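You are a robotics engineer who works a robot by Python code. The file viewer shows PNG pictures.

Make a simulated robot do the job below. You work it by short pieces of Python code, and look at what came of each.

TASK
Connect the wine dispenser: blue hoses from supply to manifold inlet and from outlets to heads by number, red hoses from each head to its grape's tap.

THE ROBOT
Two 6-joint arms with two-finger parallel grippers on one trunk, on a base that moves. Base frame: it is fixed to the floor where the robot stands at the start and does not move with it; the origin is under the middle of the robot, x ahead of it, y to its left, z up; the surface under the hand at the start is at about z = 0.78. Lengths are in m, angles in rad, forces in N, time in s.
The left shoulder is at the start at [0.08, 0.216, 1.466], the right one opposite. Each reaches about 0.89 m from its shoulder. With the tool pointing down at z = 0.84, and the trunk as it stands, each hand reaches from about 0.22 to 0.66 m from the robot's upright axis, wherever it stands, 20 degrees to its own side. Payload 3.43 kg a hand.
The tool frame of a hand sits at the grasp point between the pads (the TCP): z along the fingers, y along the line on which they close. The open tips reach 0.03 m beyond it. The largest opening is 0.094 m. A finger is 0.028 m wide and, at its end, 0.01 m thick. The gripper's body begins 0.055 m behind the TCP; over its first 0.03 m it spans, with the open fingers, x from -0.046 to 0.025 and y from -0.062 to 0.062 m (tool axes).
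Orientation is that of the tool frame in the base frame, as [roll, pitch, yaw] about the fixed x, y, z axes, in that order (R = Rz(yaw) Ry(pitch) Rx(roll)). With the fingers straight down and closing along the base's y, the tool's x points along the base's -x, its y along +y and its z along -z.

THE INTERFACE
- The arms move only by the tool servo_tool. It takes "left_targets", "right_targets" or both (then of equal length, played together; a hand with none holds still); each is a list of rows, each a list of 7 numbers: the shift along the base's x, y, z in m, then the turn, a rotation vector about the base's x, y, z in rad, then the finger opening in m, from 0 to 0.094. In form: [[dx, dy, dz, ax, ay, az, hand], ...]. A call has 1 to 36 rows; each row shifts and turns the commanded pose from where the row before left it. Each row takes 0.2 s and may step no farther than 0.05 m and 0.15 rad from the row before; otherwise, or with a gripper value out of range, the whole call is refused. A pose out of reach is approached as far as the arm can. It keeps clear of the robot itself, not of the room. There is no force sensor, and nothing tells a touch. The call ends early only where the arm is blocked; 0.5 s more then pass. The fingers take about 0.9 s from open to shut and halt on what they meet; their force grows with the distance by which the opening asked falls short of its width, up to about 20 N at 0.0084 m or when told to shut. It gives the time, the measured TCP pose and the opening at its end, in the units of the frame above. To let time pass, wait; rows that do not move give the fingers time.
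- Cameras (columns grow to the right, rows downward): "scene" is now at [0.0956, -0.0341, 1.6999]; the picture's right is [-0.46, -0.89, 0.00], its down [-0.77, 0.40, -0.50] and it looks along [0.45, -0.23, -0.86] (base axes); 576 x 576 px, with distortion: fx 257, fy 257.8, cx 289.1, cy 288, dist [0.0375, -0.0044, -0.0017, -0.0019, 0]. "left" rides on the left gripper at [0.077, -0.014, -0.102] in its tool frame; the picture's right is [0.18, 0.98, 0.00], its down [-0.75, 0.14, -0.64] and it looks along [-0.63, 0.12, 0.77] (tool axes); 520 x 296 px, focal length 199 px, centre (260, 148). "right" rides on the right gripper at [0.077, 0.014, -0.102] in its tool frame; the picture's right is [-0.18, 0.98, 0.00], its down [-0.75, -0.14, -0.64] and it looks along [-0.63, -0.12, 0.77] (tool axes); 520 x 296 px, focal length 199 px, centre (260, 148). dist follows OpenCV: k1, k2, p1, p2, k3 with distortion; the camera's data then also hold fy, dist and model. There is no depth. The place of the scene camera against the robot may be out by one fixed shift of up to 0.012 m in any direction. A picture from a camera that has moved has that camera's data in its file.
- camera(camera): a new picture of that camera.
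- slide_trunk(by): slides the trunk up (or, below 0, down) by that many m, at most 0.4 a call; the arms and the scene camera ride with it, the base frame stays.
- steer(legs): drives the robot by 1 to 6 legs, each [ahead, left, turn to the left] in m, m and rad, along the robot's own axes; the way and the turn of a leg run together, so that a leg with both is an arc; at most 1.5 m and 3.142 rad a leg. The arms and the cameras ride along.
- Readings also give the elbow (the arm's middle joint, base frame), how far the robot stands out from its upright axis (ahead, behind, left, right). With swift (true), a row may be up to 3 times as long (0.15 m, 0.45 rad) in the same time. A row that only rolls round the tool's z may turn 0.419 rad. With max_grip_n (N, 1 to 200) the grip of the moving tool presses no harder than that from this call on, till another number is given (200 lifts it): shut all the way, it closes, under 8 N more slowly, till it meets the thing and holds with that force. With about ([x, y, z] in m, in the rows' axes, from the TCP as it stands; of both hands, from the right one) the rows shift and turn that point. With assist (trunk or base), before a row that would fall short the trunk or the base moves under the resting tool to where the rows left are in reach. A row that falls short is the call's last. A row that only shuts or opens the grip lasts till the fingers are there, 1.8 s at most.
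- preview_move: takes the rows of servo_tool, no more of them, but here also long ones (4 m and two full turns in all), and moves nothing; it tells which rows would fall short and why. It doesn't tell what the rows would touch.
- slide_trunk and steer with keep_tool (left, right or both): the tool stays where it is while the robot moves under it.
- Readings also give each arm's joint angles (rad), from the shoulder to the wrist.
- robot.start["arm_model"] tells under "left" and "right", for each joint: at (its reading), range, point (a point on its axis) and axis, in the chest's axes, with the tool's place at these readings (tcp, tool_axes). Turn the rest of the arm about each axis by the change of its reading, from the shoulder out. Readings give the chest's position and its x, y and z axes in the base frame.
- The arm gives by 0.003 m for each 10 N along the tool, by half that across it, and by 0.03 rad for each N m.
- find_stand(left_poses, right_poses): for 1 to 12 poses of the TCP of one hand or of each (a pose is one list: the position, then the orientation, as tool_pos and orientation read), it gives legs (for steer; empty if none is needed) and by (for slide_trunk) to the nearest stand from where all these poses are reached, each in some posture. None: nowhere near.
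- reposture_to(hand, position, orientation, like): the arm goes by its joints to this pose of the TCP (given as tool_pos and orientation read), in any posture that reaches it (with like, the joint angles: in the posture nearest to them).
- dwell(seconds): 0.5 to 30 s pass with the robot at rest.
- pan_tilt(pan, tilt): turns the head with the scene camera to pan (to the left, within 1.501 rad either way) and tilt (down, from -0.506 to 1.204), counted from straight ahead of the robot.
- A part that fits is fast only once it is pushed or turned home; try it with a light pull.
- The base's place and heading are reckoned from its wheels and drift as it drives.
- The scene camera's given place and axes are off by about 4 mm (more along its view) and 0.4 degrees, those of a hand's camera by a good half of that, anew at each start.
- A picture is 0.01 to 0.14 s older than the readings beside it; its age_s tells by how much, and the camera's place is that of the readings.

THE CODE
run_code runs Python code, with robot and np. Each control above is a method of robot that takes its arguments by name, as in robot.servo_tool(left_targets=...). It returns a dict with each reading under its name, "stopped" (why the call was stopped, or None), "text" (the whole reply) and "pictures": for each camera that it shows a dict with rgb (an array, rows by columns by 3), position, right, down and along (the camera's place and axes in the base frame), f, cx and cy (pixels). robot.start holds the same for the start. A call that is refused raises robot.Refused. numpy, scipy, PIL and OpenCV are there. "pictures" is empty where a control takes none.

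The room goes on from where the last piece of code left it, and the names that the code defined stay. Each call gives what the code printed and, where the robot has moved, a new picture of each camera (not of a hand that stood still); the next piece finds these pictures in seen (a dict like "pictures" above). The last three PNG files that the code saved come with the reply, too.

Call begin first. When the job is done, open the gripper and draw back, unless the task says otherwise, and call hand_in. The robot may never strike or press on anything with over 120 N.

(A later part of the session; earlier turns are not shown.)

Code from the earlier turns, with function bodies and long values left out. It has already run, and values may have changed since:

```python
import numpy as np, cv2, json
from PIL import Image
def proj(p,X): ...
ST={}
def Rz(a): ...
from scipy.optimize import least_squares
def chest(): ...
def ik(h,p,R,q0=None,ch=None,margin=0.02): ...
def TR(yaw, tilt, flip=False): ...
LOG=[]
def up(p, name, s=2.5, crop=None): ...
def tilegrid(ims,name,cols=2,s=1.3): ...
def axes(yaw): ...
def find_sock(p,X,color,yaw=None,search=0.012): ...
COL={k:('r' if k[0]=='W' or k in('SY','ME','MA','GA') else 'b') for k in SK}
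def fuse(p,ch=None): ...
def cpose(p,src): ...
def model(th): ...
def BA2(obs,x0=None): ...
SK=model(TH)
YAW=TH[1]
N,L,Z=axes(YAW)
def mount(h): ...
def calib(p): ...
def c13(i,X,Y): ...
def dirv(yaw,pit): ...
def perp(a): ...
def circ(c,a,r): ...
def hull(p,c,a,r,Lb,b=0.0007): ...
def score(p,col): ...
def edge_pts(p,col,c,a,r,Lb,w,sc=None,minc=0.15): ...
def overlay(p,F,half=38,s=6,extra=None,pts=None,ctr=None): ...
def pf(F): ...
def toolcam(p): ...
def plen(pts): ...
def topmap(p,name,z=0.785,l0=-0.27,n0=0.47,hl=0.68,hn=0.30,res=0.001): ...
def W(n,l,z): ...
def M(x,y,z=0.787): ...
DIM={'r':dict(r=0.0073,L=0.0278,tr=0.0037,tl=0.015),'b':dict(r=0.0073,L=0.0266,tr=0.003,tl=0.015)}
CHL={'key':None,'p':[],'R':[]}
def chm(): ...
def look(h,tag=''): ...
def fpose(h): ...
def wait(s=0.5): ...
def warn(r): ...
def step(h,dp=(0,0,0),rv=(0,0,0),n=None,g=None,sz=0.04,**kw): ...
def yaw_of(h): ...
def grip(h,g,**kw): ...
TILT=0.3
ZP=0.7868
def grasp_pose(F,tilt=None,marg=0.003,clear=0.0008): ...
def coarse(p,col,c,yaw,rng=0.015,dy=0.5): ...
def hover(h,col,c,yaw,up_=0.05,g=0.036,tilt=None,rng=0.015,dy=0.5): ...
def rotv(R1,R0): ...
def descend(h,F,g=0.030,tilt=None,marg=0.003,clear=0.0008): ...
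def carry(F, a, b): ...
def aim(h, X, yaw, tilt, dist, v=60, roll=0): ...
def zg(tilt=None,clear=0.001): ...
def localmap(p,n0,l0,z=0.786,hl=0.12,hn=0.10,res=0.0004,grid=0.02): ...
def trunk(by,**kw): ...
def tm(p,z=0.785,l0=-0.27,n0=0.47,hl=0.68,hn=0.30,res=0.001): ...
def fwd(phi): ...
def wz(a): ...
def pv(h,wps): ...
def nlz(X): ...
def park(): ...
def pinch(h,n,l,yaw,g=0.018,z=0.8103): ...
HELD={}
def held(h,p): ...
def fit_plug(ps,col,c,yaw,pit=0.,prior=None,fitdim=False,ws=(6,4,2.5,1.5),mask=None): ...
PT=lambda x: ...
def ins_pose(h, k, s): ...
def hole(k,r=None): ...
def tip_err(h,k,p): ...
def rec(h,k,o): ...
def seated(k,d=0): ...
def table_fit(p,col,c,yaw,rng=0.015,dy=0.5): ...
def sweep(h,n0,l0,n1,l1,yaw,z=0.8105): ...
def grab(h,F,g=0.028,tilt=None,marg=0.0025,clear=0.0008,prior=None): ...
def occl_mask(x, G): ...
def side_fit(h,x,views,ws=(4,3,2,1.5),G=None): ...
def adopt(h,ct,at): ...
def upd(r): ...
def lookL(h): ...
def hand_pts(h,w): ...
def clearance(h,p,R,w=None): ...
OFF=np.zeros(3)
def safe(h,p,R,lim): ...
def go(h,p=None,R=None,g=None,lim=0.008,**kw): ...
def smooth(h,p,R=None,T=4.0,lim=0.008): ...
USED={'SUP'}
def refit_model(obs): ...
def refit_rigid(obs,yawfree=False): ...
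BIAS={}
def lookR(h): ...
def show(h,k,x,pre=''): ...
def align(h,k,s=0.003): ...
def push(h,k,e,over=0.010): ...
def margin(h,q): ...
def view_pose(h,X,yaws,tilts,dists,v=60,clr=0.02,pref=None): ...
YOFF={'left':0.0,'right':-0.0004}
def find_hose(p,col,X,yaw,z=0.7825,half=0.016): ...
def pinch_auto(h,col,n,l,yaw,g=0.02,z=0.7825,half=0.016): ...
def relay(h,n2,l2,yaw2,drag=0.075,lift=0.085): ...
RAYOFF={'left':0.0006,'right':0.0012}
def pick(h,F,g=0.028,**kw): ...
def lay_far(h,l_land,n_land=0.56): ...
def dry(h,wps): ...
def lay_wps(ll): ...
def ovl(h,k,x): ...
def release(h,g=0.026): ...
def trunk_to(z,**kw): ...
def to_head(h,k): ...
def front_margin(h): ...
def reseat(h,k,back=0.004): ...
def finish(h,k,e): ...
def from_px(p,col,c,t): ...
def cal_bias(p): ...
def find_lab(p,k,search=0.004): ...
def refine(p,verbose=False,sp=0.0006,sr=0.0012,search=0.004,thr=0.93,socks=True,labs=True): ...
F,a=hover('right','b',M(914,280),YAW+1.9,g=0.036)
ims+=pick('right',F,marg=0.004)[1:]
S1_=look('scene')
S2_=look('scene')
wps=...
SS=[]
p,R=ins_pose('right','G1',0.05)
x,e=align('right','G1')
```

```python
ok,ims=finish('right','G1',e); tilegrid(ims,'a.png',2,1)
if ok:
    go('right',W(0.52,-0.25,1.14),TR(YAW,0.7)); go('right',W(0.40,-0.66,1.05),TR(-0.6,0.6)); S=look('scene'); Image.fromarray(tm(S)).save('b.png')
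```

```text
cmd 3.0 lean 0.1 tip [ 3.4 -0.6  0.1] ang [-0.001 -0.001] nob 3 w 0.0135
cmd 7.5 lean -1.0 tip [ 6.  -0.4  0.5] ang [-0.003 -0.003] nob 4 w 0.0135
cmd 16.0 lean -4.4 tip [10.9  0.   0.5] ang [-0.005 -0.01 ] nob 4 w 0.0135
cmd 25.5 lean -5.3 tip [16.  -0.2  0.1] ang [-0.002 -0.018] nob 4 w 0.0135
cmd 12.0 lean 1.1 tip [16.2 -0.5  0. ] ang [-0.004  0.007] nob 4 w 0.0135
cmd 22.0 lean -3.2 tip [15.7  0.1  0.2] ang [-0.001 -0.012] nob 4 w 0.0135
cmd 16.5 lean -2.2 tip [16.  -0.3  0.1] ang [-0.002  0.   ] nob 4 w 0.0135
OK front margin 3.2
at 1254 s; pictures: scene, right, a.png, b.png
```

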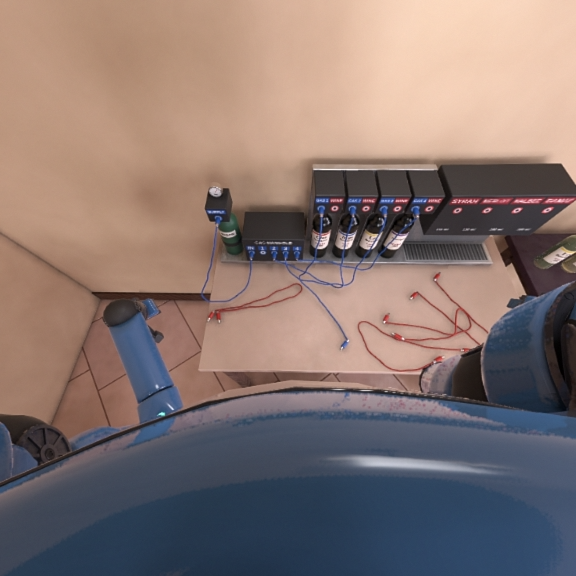

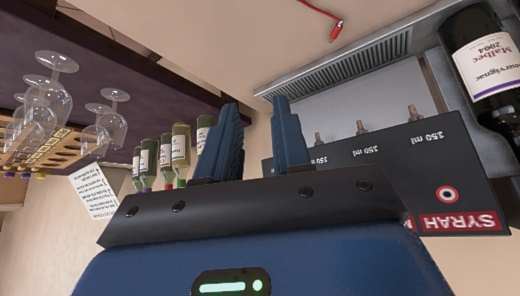

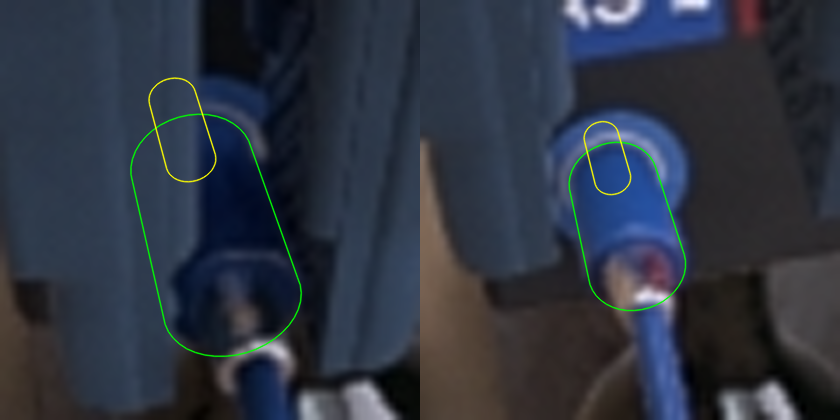

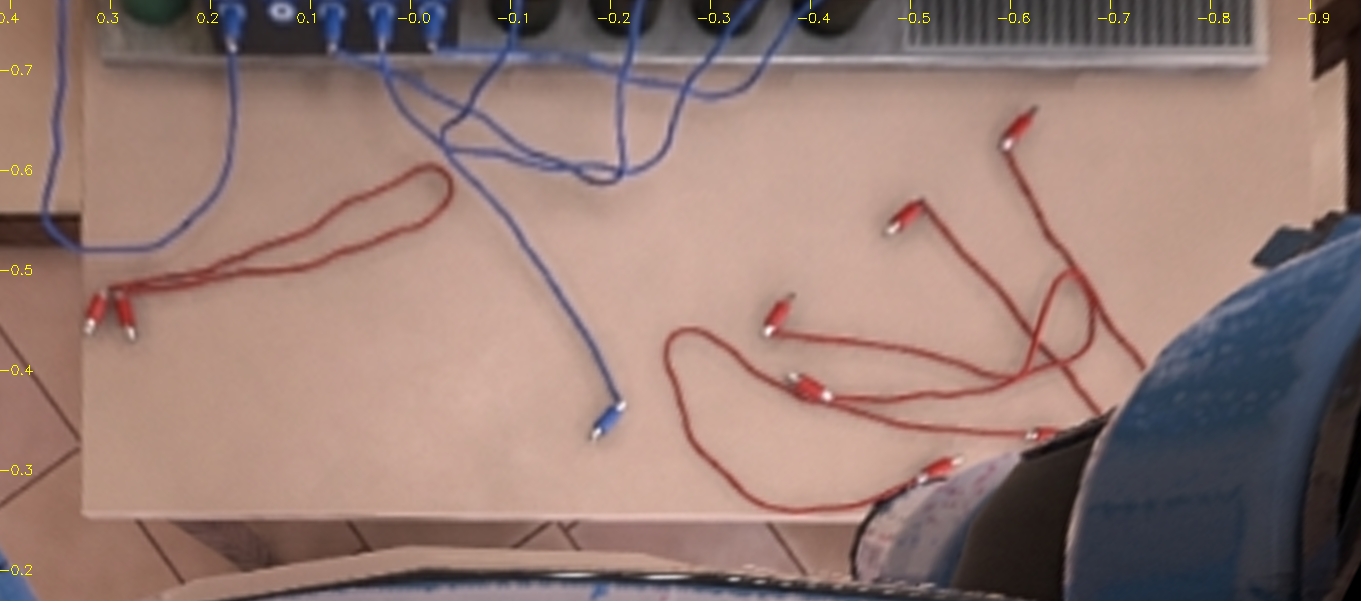

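```python
go('right',W(0.48,-0.30,0.98),TR(YAW,0.2),g=0.036); go('right',W(0.43,-0.2,0.89),TR(YAW+1.4,0.05))
F,a=hover('right','b',M(607,421),YAW+2.48,g=0.036,up_=0.045); ims=[overlay(a,F)]
assert F['med']<0.3 and F['n']>55
ims+=pick('right',F,marg=0.004)[1:]
smooth('right',W(0.42,-0.10,0.88),TR(YAW+1.5,0.2),2.4,lim=0)
smooth('right',W(0.48,0.10,0.95),TR(YAW+0.3,0.3),3); trunk_to(1.37,keep_tool='both')
p,R=ins_pose('right','M1',0.05); print(ik('right',*ins_pose('right','M1',-0.026))); smooth('right',p+Z*0.02,R,2.4); x,e=align('right','M1')
ims.append(ovl('right','M1',x)); tilegrid(ims,'a.png',3,1)
```

```text
c [ 0.3136 -0.2574  0.7868] yaw 2.279 pit -0.001 r 0.0073 L 0.0256 n 73 med 0.08
c [ 0.3148 -0.2574  0.7868] yaw 2.282 pit -0.000 r 0.0073 L 0.0256 n 68 med 0.09
c [ 0.3138 -0.2574  0.7868] yaw 2.281 pit -0.000 r 0.0073 L 0.0256 n 71 med 0.08
err [0.0005 0.001  0.0031]
err [ 0.001   0.0003 -0.0003]
c [ 0.3144 -0.2567  0.7868] yaw 2.285 pit -0.001 r 0.0073 L 0.0256 n 71 med 0.18
w 0.0134 ct [-0.0059  0.      0.0291] at [-0.9558  0.0025  0.2942]
w 0.0135
chest z 1.3721 [-0.702, 0.138]
(array([-0.3886,  0.8254,  0.    ,  0.6478, -0.1637, -1.2203,  0.5841]), np.float64(3.967572677466807e-10))
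 tip [-23.5   0.8   0.2] ang [-0.001 -0.002] nob 0 w 0.0135
 tip [-12.7   0.2  -0.3] ang [-0.001 -0.002] nob 0 w 0.0135
 tip [-2.4 -1.8  1.7] ang [-0.    -0.001] nob 1 w 0.0135
 tip [-3.7  1.   1. ] ang [-0.    -0.001] nob 1 w 0.0135
 tip [-2.8 -1.4 -0.4] ang [-0.001 -0.002] nob 1 w 0.0135
at 1293 s; pictures: scene, right, a.png
```

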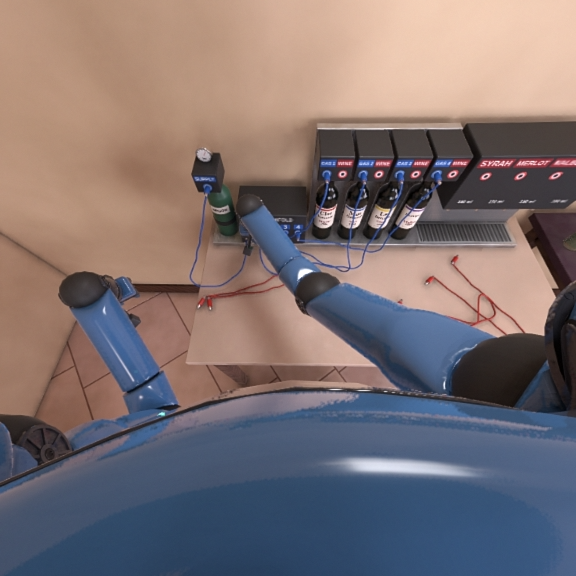

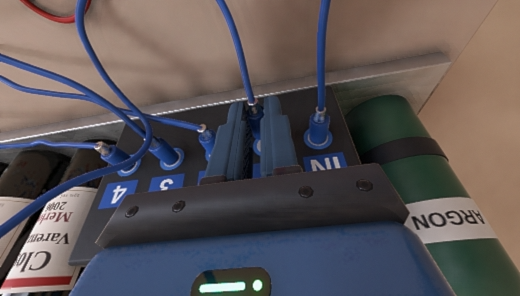

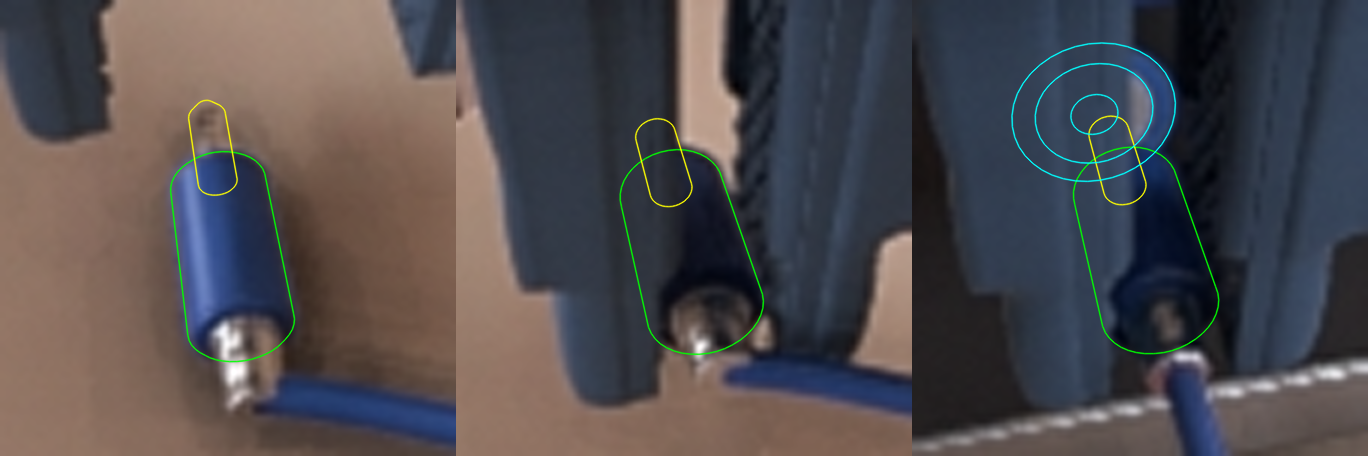

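```python
ok,ims=finish('right','M1',e); tilegrid(ims,'a.png',2,1)
if ok:
    go('right',W(0.48,0.08,1.0),TR(YAW,0.5)); trunk_to(1.46); go('right',W(0.48,-0.3,1.08),TR(YAW,0.6)); go('right',W(0.40,-0.66,1.05),TR(-0.6,0.6)); S=look('scene'); Image.fromarray(tm(S)).save('b.png')
```

```text
cmd 3.0 lean -0.0 tip [ 3.2 -0.3  0.7] ang [ 0.001 -0.002] nob 1 w 0.0135
cmd 7.5 lean -2.0 tip [7.5 0.1 0.7] ang [0. 0.] nob 3 w 0.0135
cmd 16.0 lean -3.3 tip [10.7 -0.1 -0.1] ang [-0.002 -0.011] nob 3 w 0.0135
cmd 25.5 lean -5.9 tip [15.6  0.1 -0.7] ang [-0.005 -0.02 ] nob 3 w 0.0135
cmd 11.6 lean 0.4 tip [15.4  0.  -0.3] ang [-0.004  0.006] nob 3 w 0.0135
cmd 21.6 lean -3.3 tip [15.5  0.1 -0.4] ang [-0.002 -0.009] nob 3 w 0.0135
cmd 16.1 lean -1.2 tip [15.6  0.  -0.3] ang [-0.002 -0.001] nob 3 w 0.0135
OK front margin 3.6
chest z 1.4591 [-0.789, 0.051]
at 1317 s; pictures: scene, right, left, a.png, b.png
```

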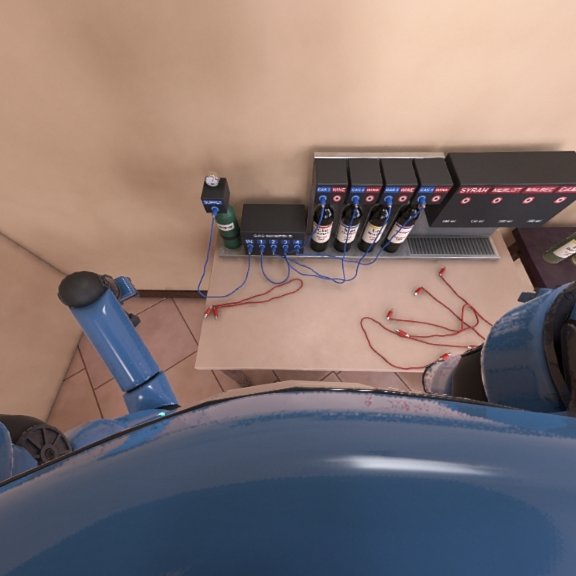

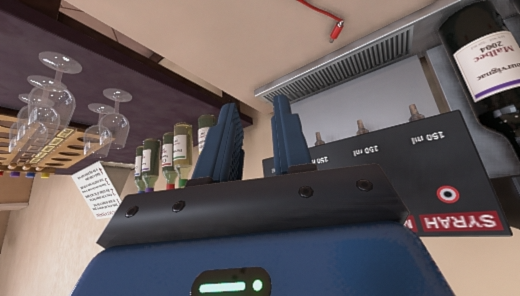

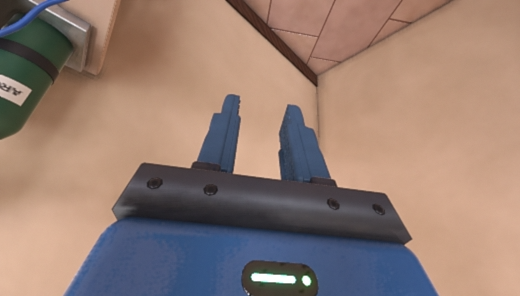

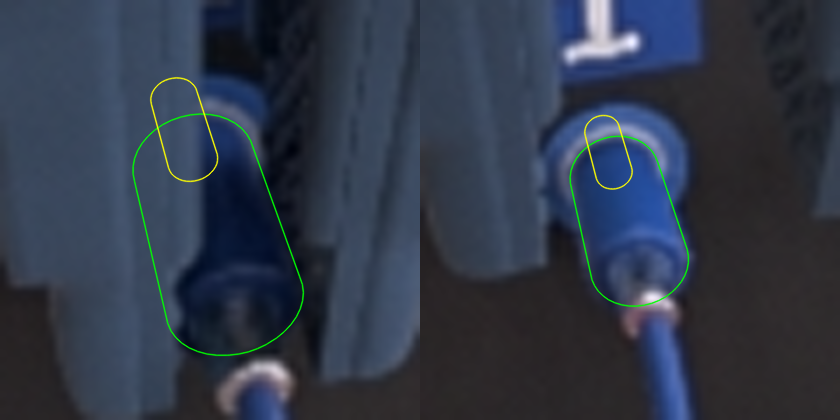

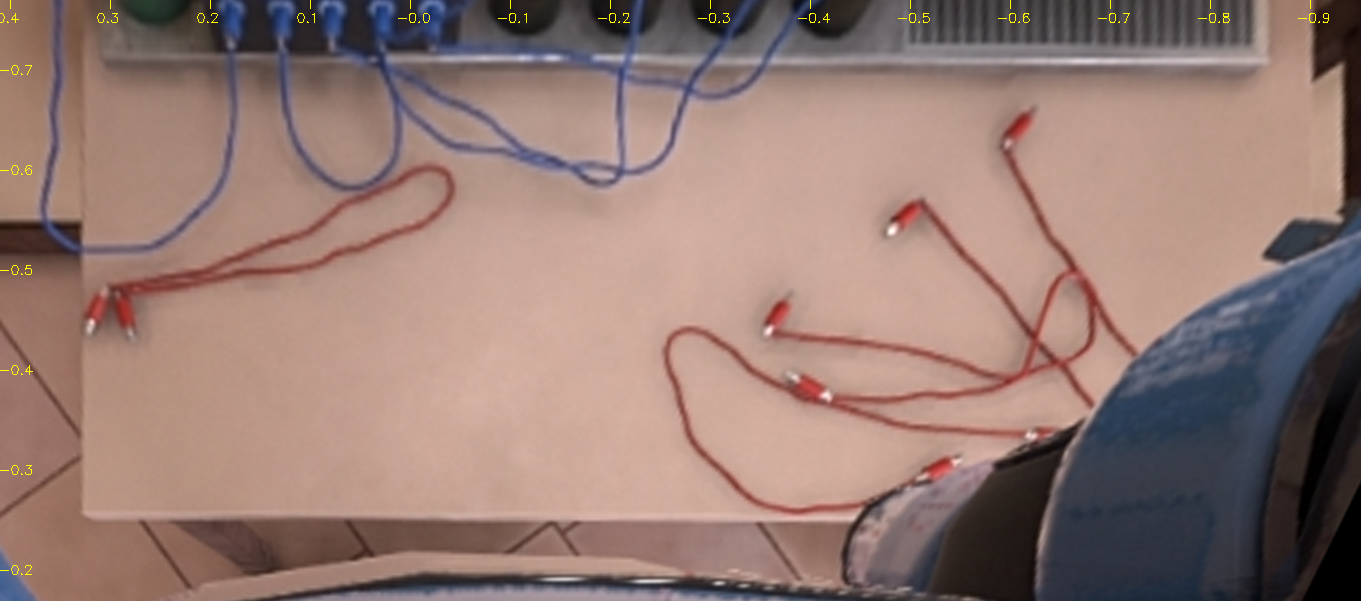

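```python
go('right',W(0.47,-0.42,1.10),TR(YAW,0.6),g=0.094); go('left',W(0.40,0.42,1.08),TR(YAW+0.3,0.6),g=0.094)
b0=ST['robot x, y, heading']; print(b0,ST['stands out'])
d=-0.275*L
r=upd(robot.steer(legs=[[float(d[0]),float(d[1]),0.0]])); print(r['text']); wait(1)
```

```text
[0.0016, 0.0018, -0.002] [0.497, 0.333, 0.415, 0.552]
clock: 1323.2
left_tool_pos: [0.4179, 0.0734, 1.0805]
left_orientation: [3.138, 0.6, -3.003]
left_gripper_width: 0.0939
left_joint angles: [0.421, -0.068, 0.0, 2.258, 0.155, -1.609, -0.225]
left_elbow: [0.0493, -0.0557, 1.0945]
right_tool_pos: [0.3594, -0.7665, 1.0997]
right_orientation: [3.138, 0.597, 2.982]
right_gripper_width: 0.0941
right_joint angles: [0.888, 0.065, 0.0, 2.19, 0.394, -1.772, -0.557]
right_elbow: [0.0768, -0.5353, 1.096]
trunk travel left (down, up): [-0.79, 0.05]
robot x, y, heading: [-0.0408, -0.2763, -0.001]
stands out: [0.497, 0.368, 0.412, 0.555]
chest position: [-0.0427, -0.2778, 1.4593]
chest axes: [[1.0, -0.0006, 0.0002], [0.0006, 1.0, 0.0025], [-0.0002, -0.0025, 1.0]]
head pan, tilt: [-0.15, 1.098]
at 1324 s; pictures: scene, right, left
```

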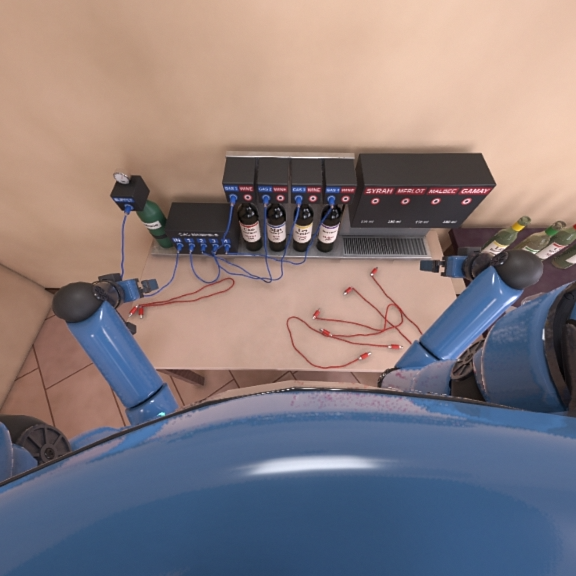

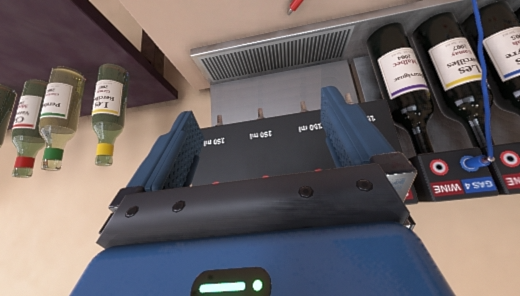

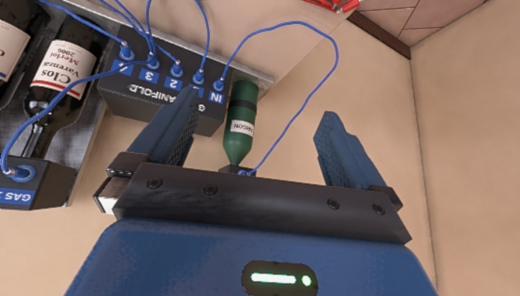

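```python
CHL.update(key=None); wait(0.5)
def relocalize(views,h='right'):
    global SK,YAW,N,L,OFF
    ps=[]
    for p,R in views:
        go(h,p,R); ps.append(look(h))
    ob=[]
    for i,p in enumerate(ps):
        for k,X in SK.items():
            if k in USED or np.linalg.norm(X-p['position'])>0.33: continue
            f=find_sock(p,X,COL[k],search=0.014)
            if f and f[1]>0.92: ob.append((i,k,f[0]))
    ps=[cal_bias(LOG[p['id']]) for p in ps]; c=np.mean([SK[k] for _,k,_ in ob],0)
    T=lambda x,X:Rz(x[3])@(X-c)+c+x[:3]
    s=least_squares(lambda x:np.concatenate([proj(ps[i],T(x,SK[k]))-uv for i,k,uv in ob]),np.zeros(4),loss='soft_l1',f_scale=0.5,x_scale=0.001)
    print(len(ob),sorted(set(k for _,k,_ in ob)),s.x,'rms',np.sqrt(np.mean(s.fun**2)))
    old=nlz(SK['W4'])-OFF
    SK={k:T(s.x,X) for k,X in SK.items()}; YAW=YAW+s.x[3]; N,L,_=axes(YAW); OFF=nlz(SK['W4'])-old; print('OFF',OFF,'YAW',YAW)
    return ps
ps=relocalize([(W(0.60,-0.74,1.16),TR(YAW,0.85)),(W(0.61,-0.64,1.17),TR(YAW-0.2,0.85)),(W(0.60,-0.55,1.19),TR(YAW+0.3,0.8)),(W(0.59,-0.42,1.20),TR(YAW,0.8)),(W(0.59,-0.28,1.20),TR(YAW+0.2,0.8)),(W(0.59,-0.18,1.20),TR(YAW,0.8))])
for p in ps: refine(p,True)
```

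```text
23 ['GA', 'MA', 'ME', 'SY', 'W1', 'W2', 'W3', 'W4'] [-0.0001 -0.0032 -0.0002 -0.0038] rms 0.45105175397619185
OFF [ 0.0023 -0.0005 -0.0002] YAW -0.162590541183251
['SY', 'lSY', 'ME', 'MA', 'lMA', 'GA'] [-0.   0.1  0.1] [ 0.0001  0.0002 -0.0002] res 1.16
['W4', 'SY', 'lSY', 'ME', 'lME', 'MA', 'GA'] [0.4 0.  0.7] [ 0.0005 -0.0004  0.0004] res 1.15
['SY', 'lSY', 'ME', 'MA', 'lMA'] [-0.7  0.2 -0.2] [ 0.0002  0.0003 -0.0003] res 0.49
['W2', 'lW2', 'lG3', 'W3', 'lG4', 'W4', 'lW4', 'SY'] [ 0.1 -0.2  0.1] [-0.      0.     -0.0004] res 0.74
['lG1', 'W1', 'lG2', 'W2', 'lW2', 'lG3', 'W3', 'lG4', 'W4', 'lW4'] [-0.1 -0.4 -0.7] [ 0.0002  0.0004 -0.0009] res 0.73
['W1', 'lW1', 'lG2', 'W2', 'lW2', 'W3', 'lW3'] [ 0.3  0.8 -0.1] [ 0.0006 -0.0001  0.0004] res 0.3
at 1337 s; pictures: scene, right
```

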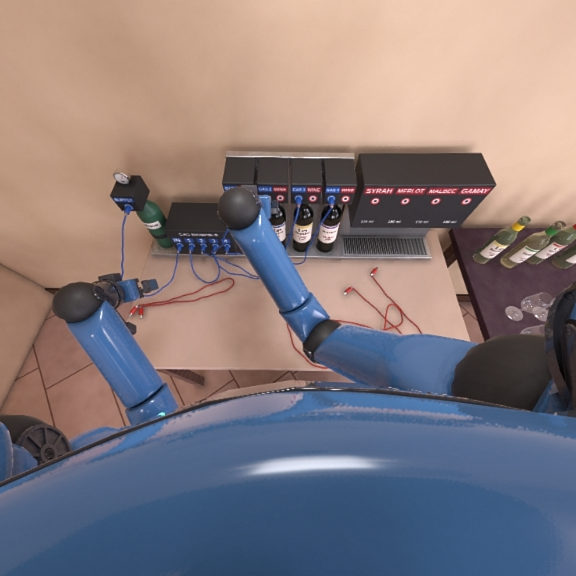

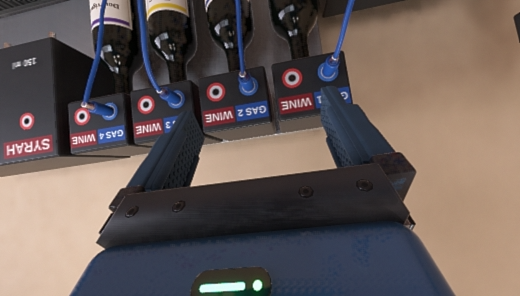

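```python
go('right',W(0.50,-0.55,1.15),TR(YAW,0.7)); go('right',W(0.42,-0.85,1.08),TR(YAW-0.3,0.6))
go('left',W(0.42,0.12,0.95),TR(YAW+1.2,0.15),g=0.034)
X,y=pinch_auto('left','r',0.510,0.085,YAW+1.85,g=0.02)
step('left',Z*0.02); smooth('left',W(0.41,-0.16,0.83),TR(YAW+1.65,0),4,lim=0); step('left',-Z*0.016,n=2); grip('left',0.03); step('left',Z*0.08); wait(0.5)
go('left',W(0.40,-0.02,0.92),TR(YAW+1.6,0.2),g=0.07); a=look('left'); up(a,'a.png',2)
```

```text
hose [0.5112 0.0854 0.7825] yaw 1.84 score 0.85 dev 0.0006
w 0.0044
at 1364 s; pictures: scene, right, left, a.png
```

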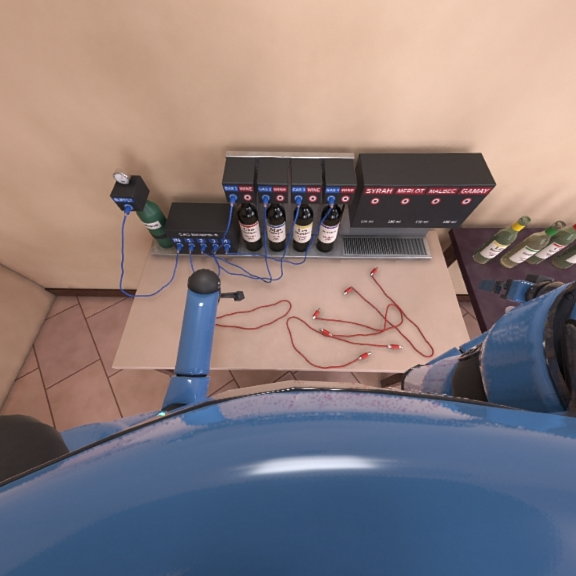

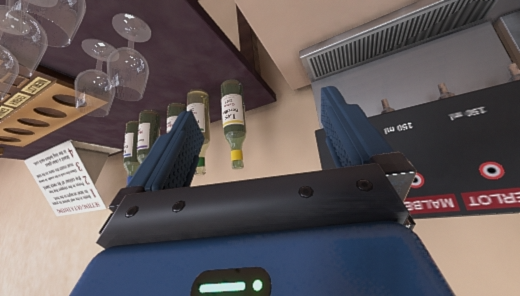

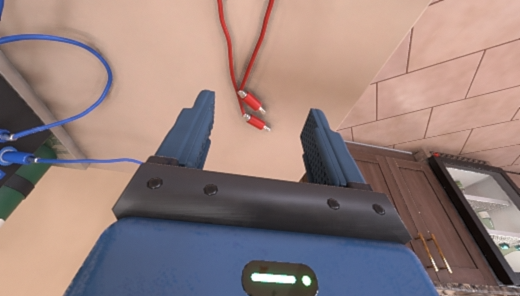

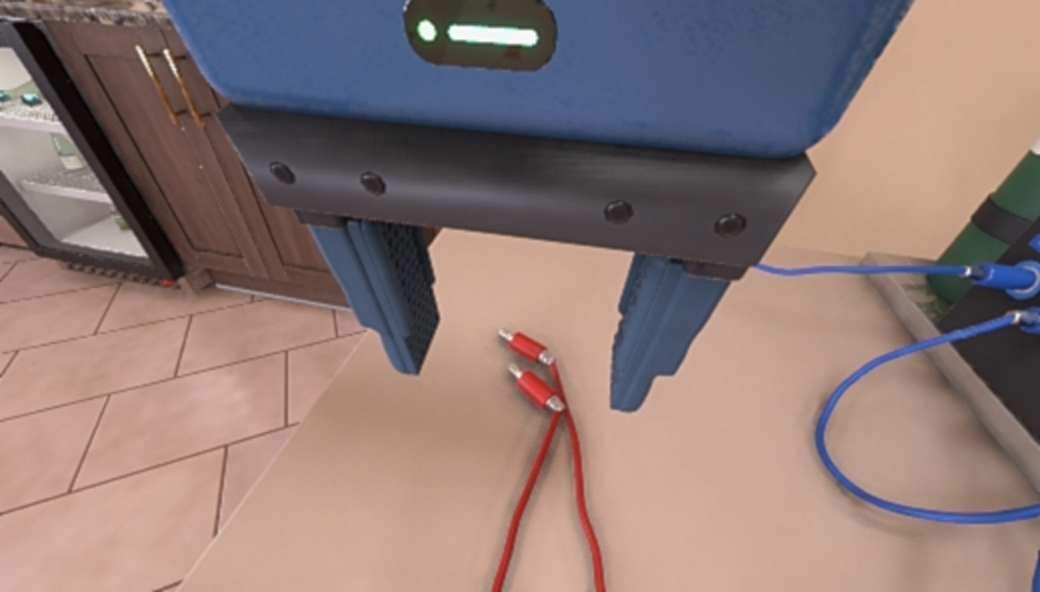

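```python
import inspect
S=look('scene')
Image.fromarray(tm(S)).save('b.png')
Image.fromarray(S['rgb']).resize((1152,1152)).save('s.png')
a=look('left')
Image.fromarray(a['rgb']).resize((1040,592)).save('a.png')
print({k:np.round(nlz(v),4) for k,v in SK.items()})
```

```text
{'IN': array([0.7073, 0.1597, 0.8649]), 'M1': array([0.7073, 0.1136, 0.8649]), 'M2': array([0.7073, 0.0675, 0.8649]), 'M3': array([0.7073, 0.0214, 0.8649]), 'M4': array([ 0.7073, -0.0247,  0.8649]), 'G1': array([ 0.7073, -0.0953,  1.113 ]), 'W1': array([ 0.7073, -0.1393,  1.113 ]), 'G2': array([ 0.7073, -0.1953,  1.113 ]), 'W2': array([ 0.7073, -0.2393,  1.113 ]), 'G3': array([ 0.7073, -0.2954,  1.113 ]), 'W3': array([ 0.7073, -0.3394,  1.113 ]), 'G4': array([ 0.7073, -0.3954,  1.113 ]), 'W4': array([ 0.7073, -0.4394,  1.113 ]), 'SY': array([ 0.7073, -0.5325,  1.105 ]), 'ME': array([ 0.7073, -0.6245,  1.105 ]), 'MA': array([ 0.7073, -0.7164,  1.105 ]), 'GA': array([ 0.7073, -0.8084,  1.105 ]), 'SUP': array([0.7073, 0.2479, 1.0609])}
at 1364 s; pictures: b.png, s.png, a.png
```

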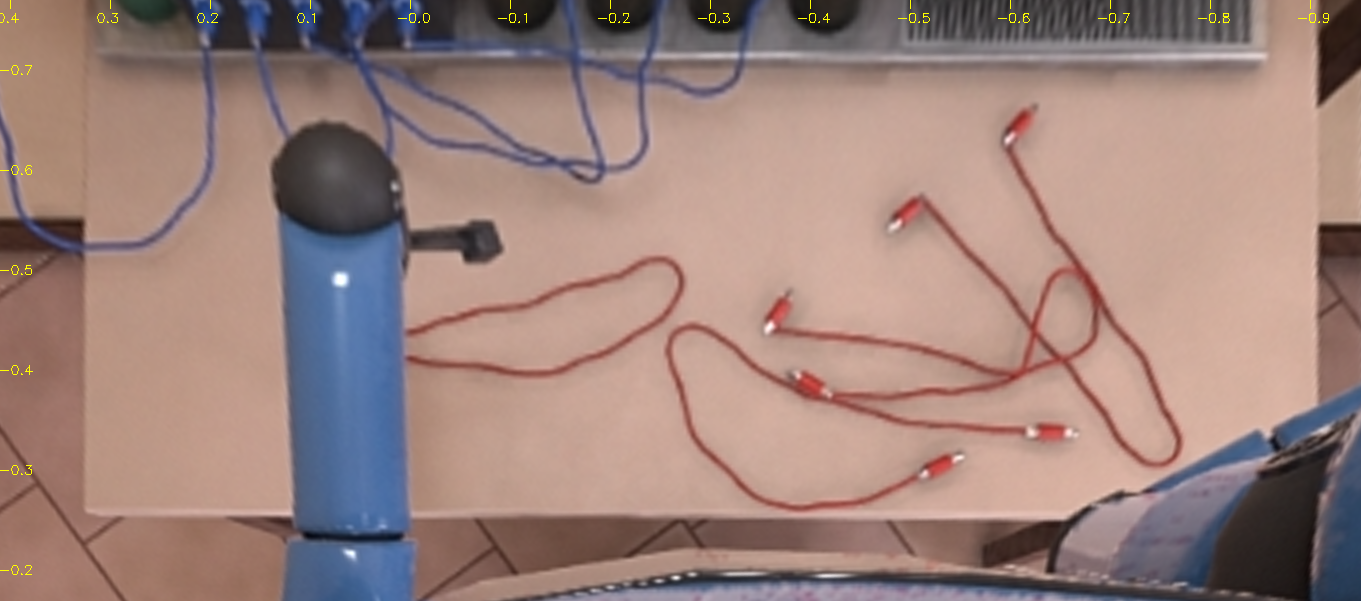

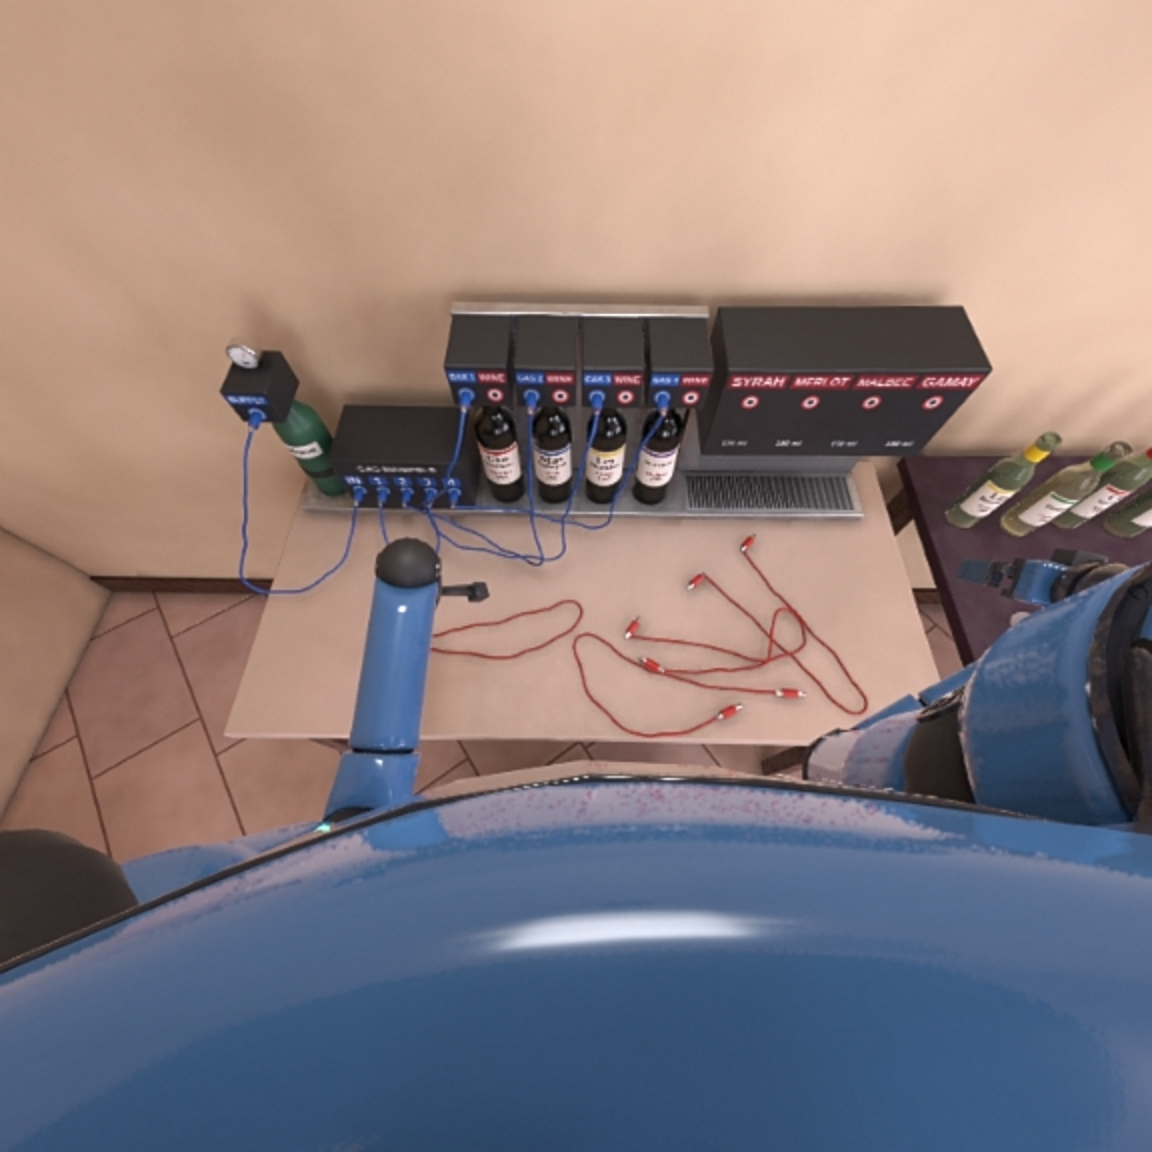

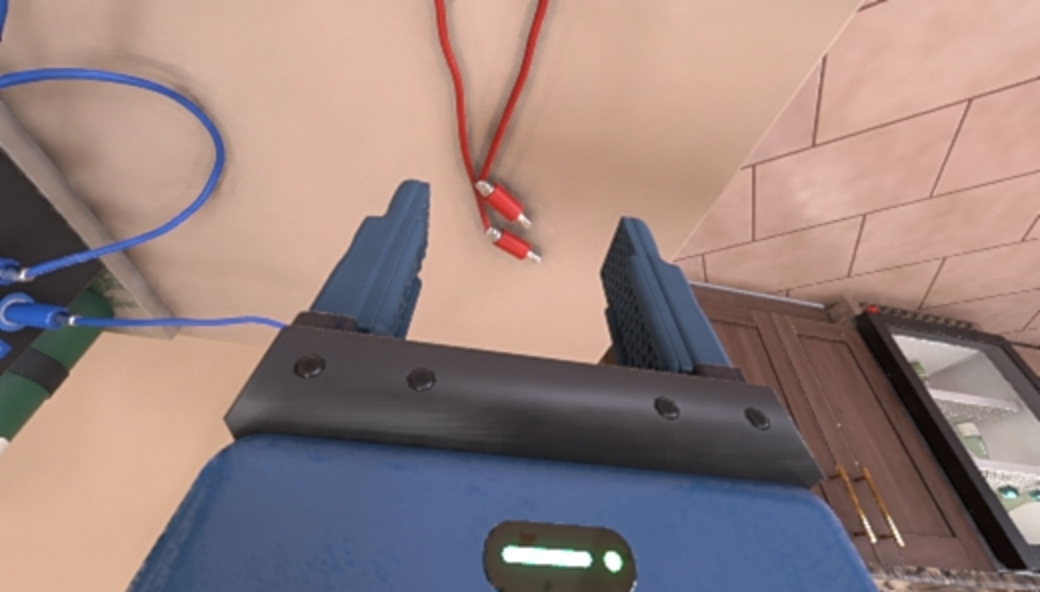

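```python
F1=from_px(a,'r',(256,122),(269,129)); F2=from_px(a,'r',(251,101),(264,111))
print(YAW, DIM, YOFF, RAYOFF, BIAS)
```

```text
c [0.4005 0.0254 0.7868] yaw 2.563 pit -0.000 r 0.0073 L 0.0278 n 43 med 0.18
c [ 0.4074 -0.0133  0.7868] yaw 2.373 pit -0.000 r 0.0073 L 0.0278 n 48 med 0.13
-0.162590541183251 {'r': {'r': 0.0073, 'L': 0.0278, 'tr': 0.0037, 'tl': 0.015}, 'b': {'r': 0.0073, 'L': 0.0256, 'tr': 0.003, 'tl': 0.0155}} {'left': 0.0, 'right': -0.0004} {'left': 0.0006, 'right': 0.0012} {'left': array([-0.0001, -0.0006, -0.0001]), 'right': array([-0.0001, -0.0011,  0.    ])}
at 1364 s; pictures: none, as the robot has not moved
```

```python
print(TILT, chm()[0], ST['left_joint angles'])
p,R=grasp_pose(F1); dry('left',[(p+Z*0.045,R),(p,R),(p+Z*0.15,R),(W(0.5,-0.05,0.98),TR(YAW+1.2,0.4)),(W(0.56,-0.139,1.02),TR(YAW,0.4))])
print(ik('left',p,R,np.array(ST['left_joint angles']),chm()))
```

```text
0.3 [-0.0422 -0.2742  1.4581] [-0.187, -0.003, 0.0, 1.773, -0.199, -1.775, 1.588]
wp 2 1 0.0146 [ 0.1077  0.1927  0.      1.6175 -0.2129 -2.0071  2.3812]
wp 3 0.25 0.0021 [-0.0335  0.2054  0.      1.6361 -0.2946 -2.0071  2.1144]
(array([ 0.1054,  0.2457,  0.    ,  1.1005, -0.1879, -1.5814,  2.478 ]), np.float64(2.688874385004637e-11))
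at 1364 s; pictures: none, as the robot has not moved
```

```python
ims=pick('left',F1,g=0.027,marg=0.004)
Image.fromarray(np.hstack(ims)).save('a.png'); print(HELD['left']['ct'],HELD['left']['at'],front_margin('left'))
```

```text
c [0.3979 0.0258 0.7868] yaw 2.560 pit -0.000 r 0.0073 L 0.0278 n 70 med 0.10
c [0.3978 0.0262 0.7868] yaw 2.568 pit 0.001 r 0.0073 L 0.0278 n 72 med 0.20
err [0.0027 0.0021 0.0132]
err [0.0004 0.0012 0.0085]
STOPPED stopped in row 2 (left hand): the arm was blocked; the commanded pose is now the measured one
!! ['stopped in row 2 (left hand): the arm was blocked; the commanded pose is now the measured one']
err [0.0011 0.0013 0.    ]
c [0.3881 0.0324 0.7868] yaw 2.796 pit -0.000 r 0.0073 L 0.0278 n 13 med 0.28
w 0.014 ct [-0.0157  0.0018  0.0322] at [-0.9303  0.2346  0.282 ]
w 0.0139
[-0.0153  0.      0.0315] [-0.957   0.      0.2901] 0.015535581817771699
at 1376 s; pictures: scene, left, a.png
```

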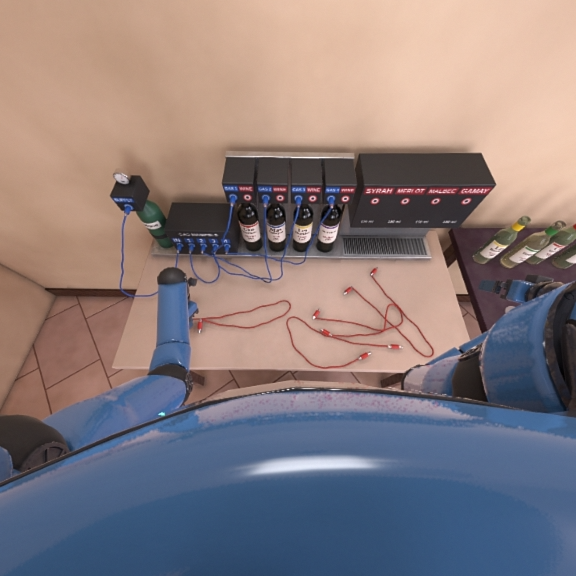

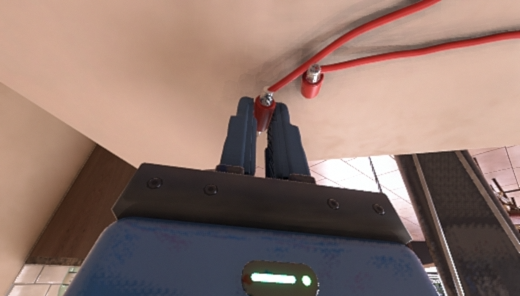

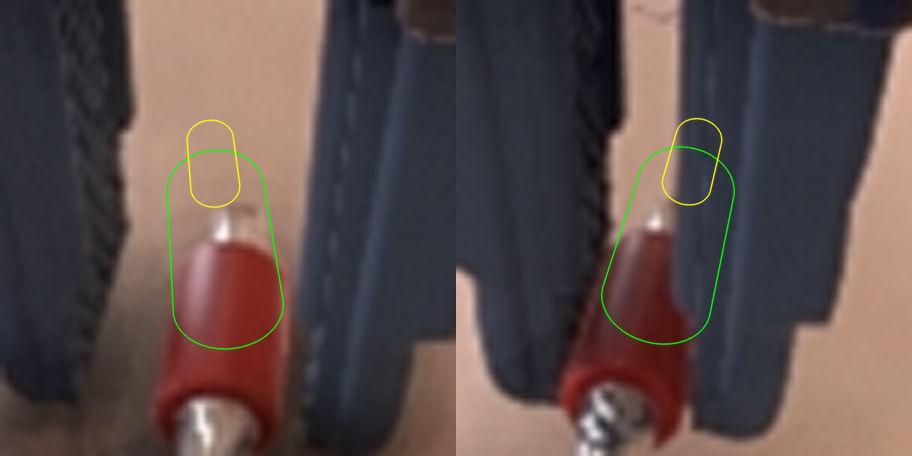

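```python
print(nlz(fpose('left')[0]), chm()[0], chest()[0], ST['left_joint angles'])
d=look('left'); print(nlz(d['ftp']), d.get('age_s'))
Image.fromarray(d['rgb']).resize((1560,888),Image.LANCZOS).save('a.png')
```

```text
[0.402  0.0873 0.8404] [-0.0417 -0.2743  1.4583] [-0.0419 -0.2743  1.4583] [0.115, 0.22, 0.0, 1.227, -0.182, -1.677, 2.447]
[0.4021 0.0875 0.8403] 0.052
at 1376 s; pictures: a.png
```

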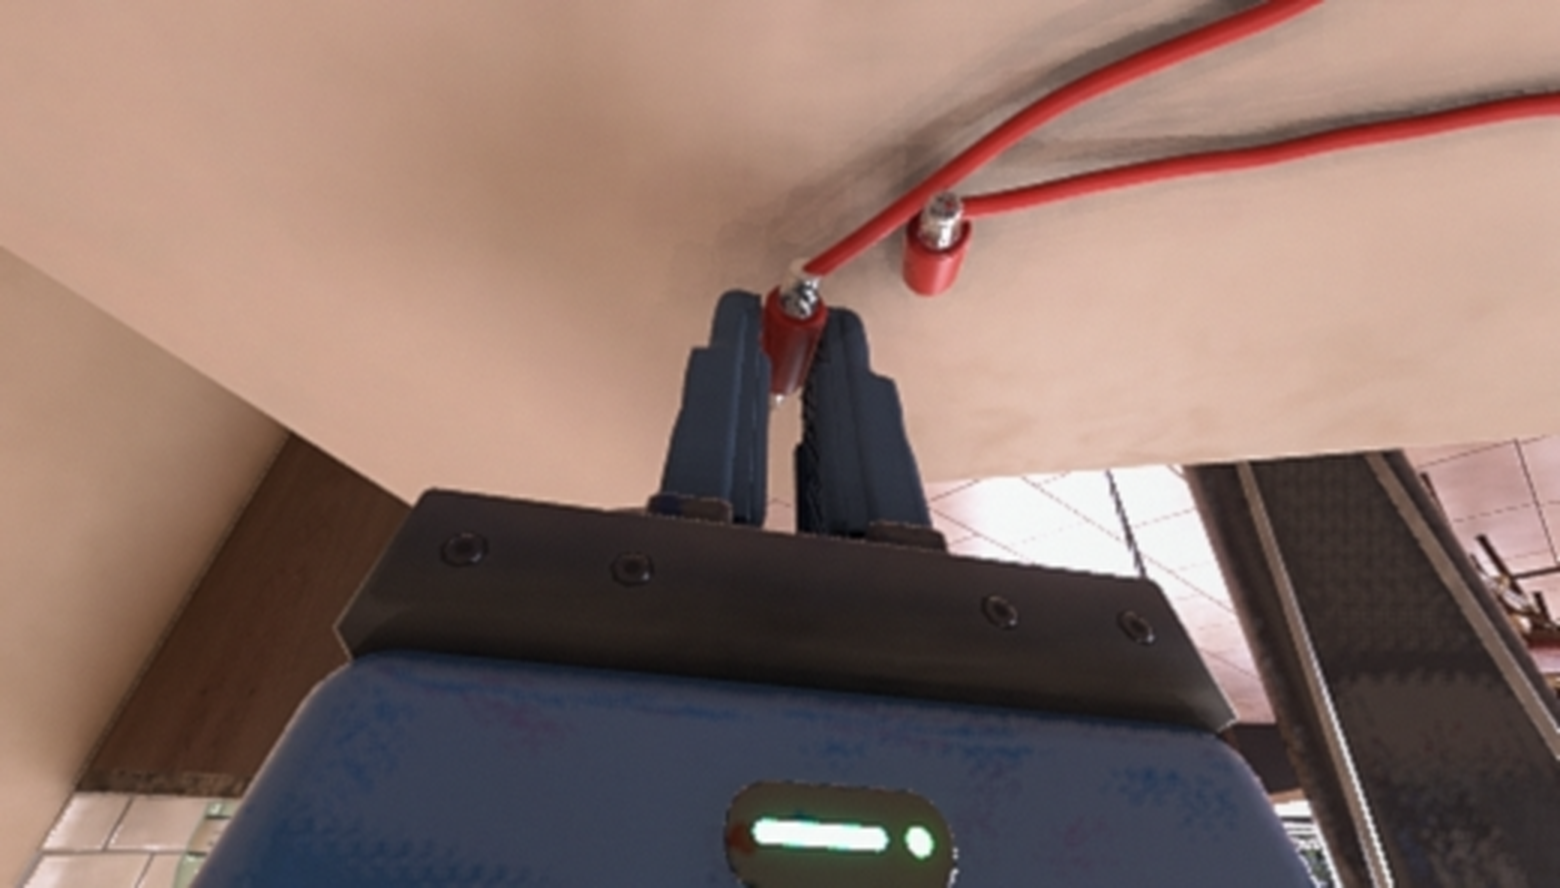

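```python
h='left'; H=HELD[h]; ct0=H['ct'].copy(); ims=[]
for s in (0.008,0.011,0.014,0.017):
    H['ct']=ct0-s*H['at']; ims.append(overlay(d,held(h,d),30,7)); print(s,front_margin(h))
H['ct']=ct0
Image.fromarray(np.hstack(ims)).save('a.png')
```

```text
0.008 0.007535581817771699
0.011 0.004535581817771701
0.014 0.0015355818177717005
0.017 -0.0014644181822283013
at 1376 s; pictures: a.png
```

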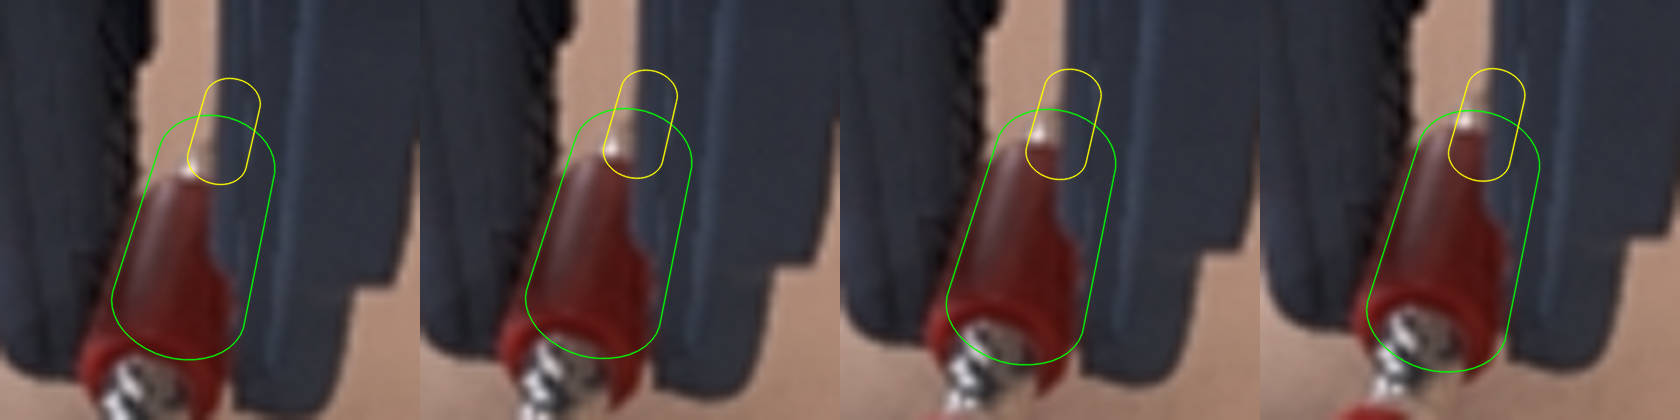

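```python
def putdown(h,n,l,yaw,lift=0.0,T=2.4,drag=0.0):
    F=dict(c=W(n,l,ZP),yaw=yaw,L=0.0278); p,R=grasp_pose(F,None,0.004); p=p+Z*0.002; hd=dirv(yaw,0)
    if lift: smooth(h,fpose(h)[0]+Z*lift,T=1.6,lim=0)
    smooth(h,p+hd*drag+Z*(0.03+lift),R,T=T,lim=0); wait(0.5)
    smooth(h,p,R,T=1.6,lim=0); wait(0.5); grip(h,0.028); step(h,Z*0.045,n=3); wait(0.5); return look(h)
src=inspect.getsource(grab).replace("print('err',nlz(b['ftp']-p))\n    step(h,p-b['ftp']","print('err',nlz(b['ftp']-p))\n    if b['ftp'][2]-p[2]>0.0068: print('finger met something'); step(h,Z*0.03,n=2); return [overlay(b,F2)]\n    step(h,p-b['ftp']")
src=src.replace("    if b['ftp'][2]-p[2]>0.0012:","    if b['ftp'][2]-p[2]>0.003: print('finger met something'); step(h,Z*0.03,n=2); return [overlay(b,F2)]\n    if b['ftp'][2]-p[2]>0.0012:")
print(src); exec(src)
a=putdown('left',0.455,0.135,YAW+1.45)
Image.fromarray(a['rgb']).resize((1040,592)).save('a.png')
```

```text
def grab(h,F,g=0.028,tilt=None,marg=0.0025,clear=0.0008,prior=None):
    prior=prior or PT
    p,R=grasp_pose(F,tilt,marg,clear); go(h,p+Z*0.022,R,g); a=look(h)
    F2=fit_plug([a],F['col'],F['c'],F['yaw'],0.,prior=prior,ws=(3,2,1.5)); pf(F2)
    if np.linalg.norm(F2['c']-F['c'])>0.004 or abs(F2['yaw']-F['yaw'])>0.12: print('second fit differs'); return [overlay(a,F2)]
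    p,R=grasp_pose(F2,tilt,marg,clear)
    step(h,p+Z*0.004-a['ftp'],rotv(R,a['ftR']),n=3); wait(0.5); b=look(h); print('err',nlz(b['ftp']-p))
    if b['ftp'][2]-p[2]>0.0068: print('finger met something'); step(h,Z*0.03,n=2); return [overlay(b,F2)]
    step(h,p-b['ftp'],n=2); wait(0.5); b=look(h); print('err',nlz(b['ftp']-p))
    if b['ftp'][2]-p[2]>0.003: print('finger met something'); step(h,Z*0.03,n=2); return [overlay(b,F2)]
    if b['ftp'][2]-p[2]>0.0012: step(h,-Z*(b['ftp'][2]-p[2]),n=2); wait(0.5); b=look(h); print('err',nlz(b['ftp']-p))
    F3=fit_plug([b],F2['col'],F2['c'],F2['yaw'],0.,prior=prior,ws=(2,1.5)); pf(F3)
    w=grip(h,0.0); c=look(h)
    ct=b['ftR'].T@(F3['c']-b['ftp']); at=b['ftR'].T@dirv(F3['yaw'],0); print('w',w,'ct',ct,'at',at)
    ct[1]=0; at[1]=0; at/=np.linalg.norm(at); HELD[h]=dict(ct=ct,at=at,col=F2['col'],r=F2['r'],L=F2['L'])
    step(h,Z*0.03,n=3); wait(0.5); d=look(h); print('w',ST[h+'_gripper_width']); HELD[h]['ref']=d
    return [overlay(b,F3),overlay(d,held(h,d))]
at 1387 s; pictures: scene, left, a.png
```

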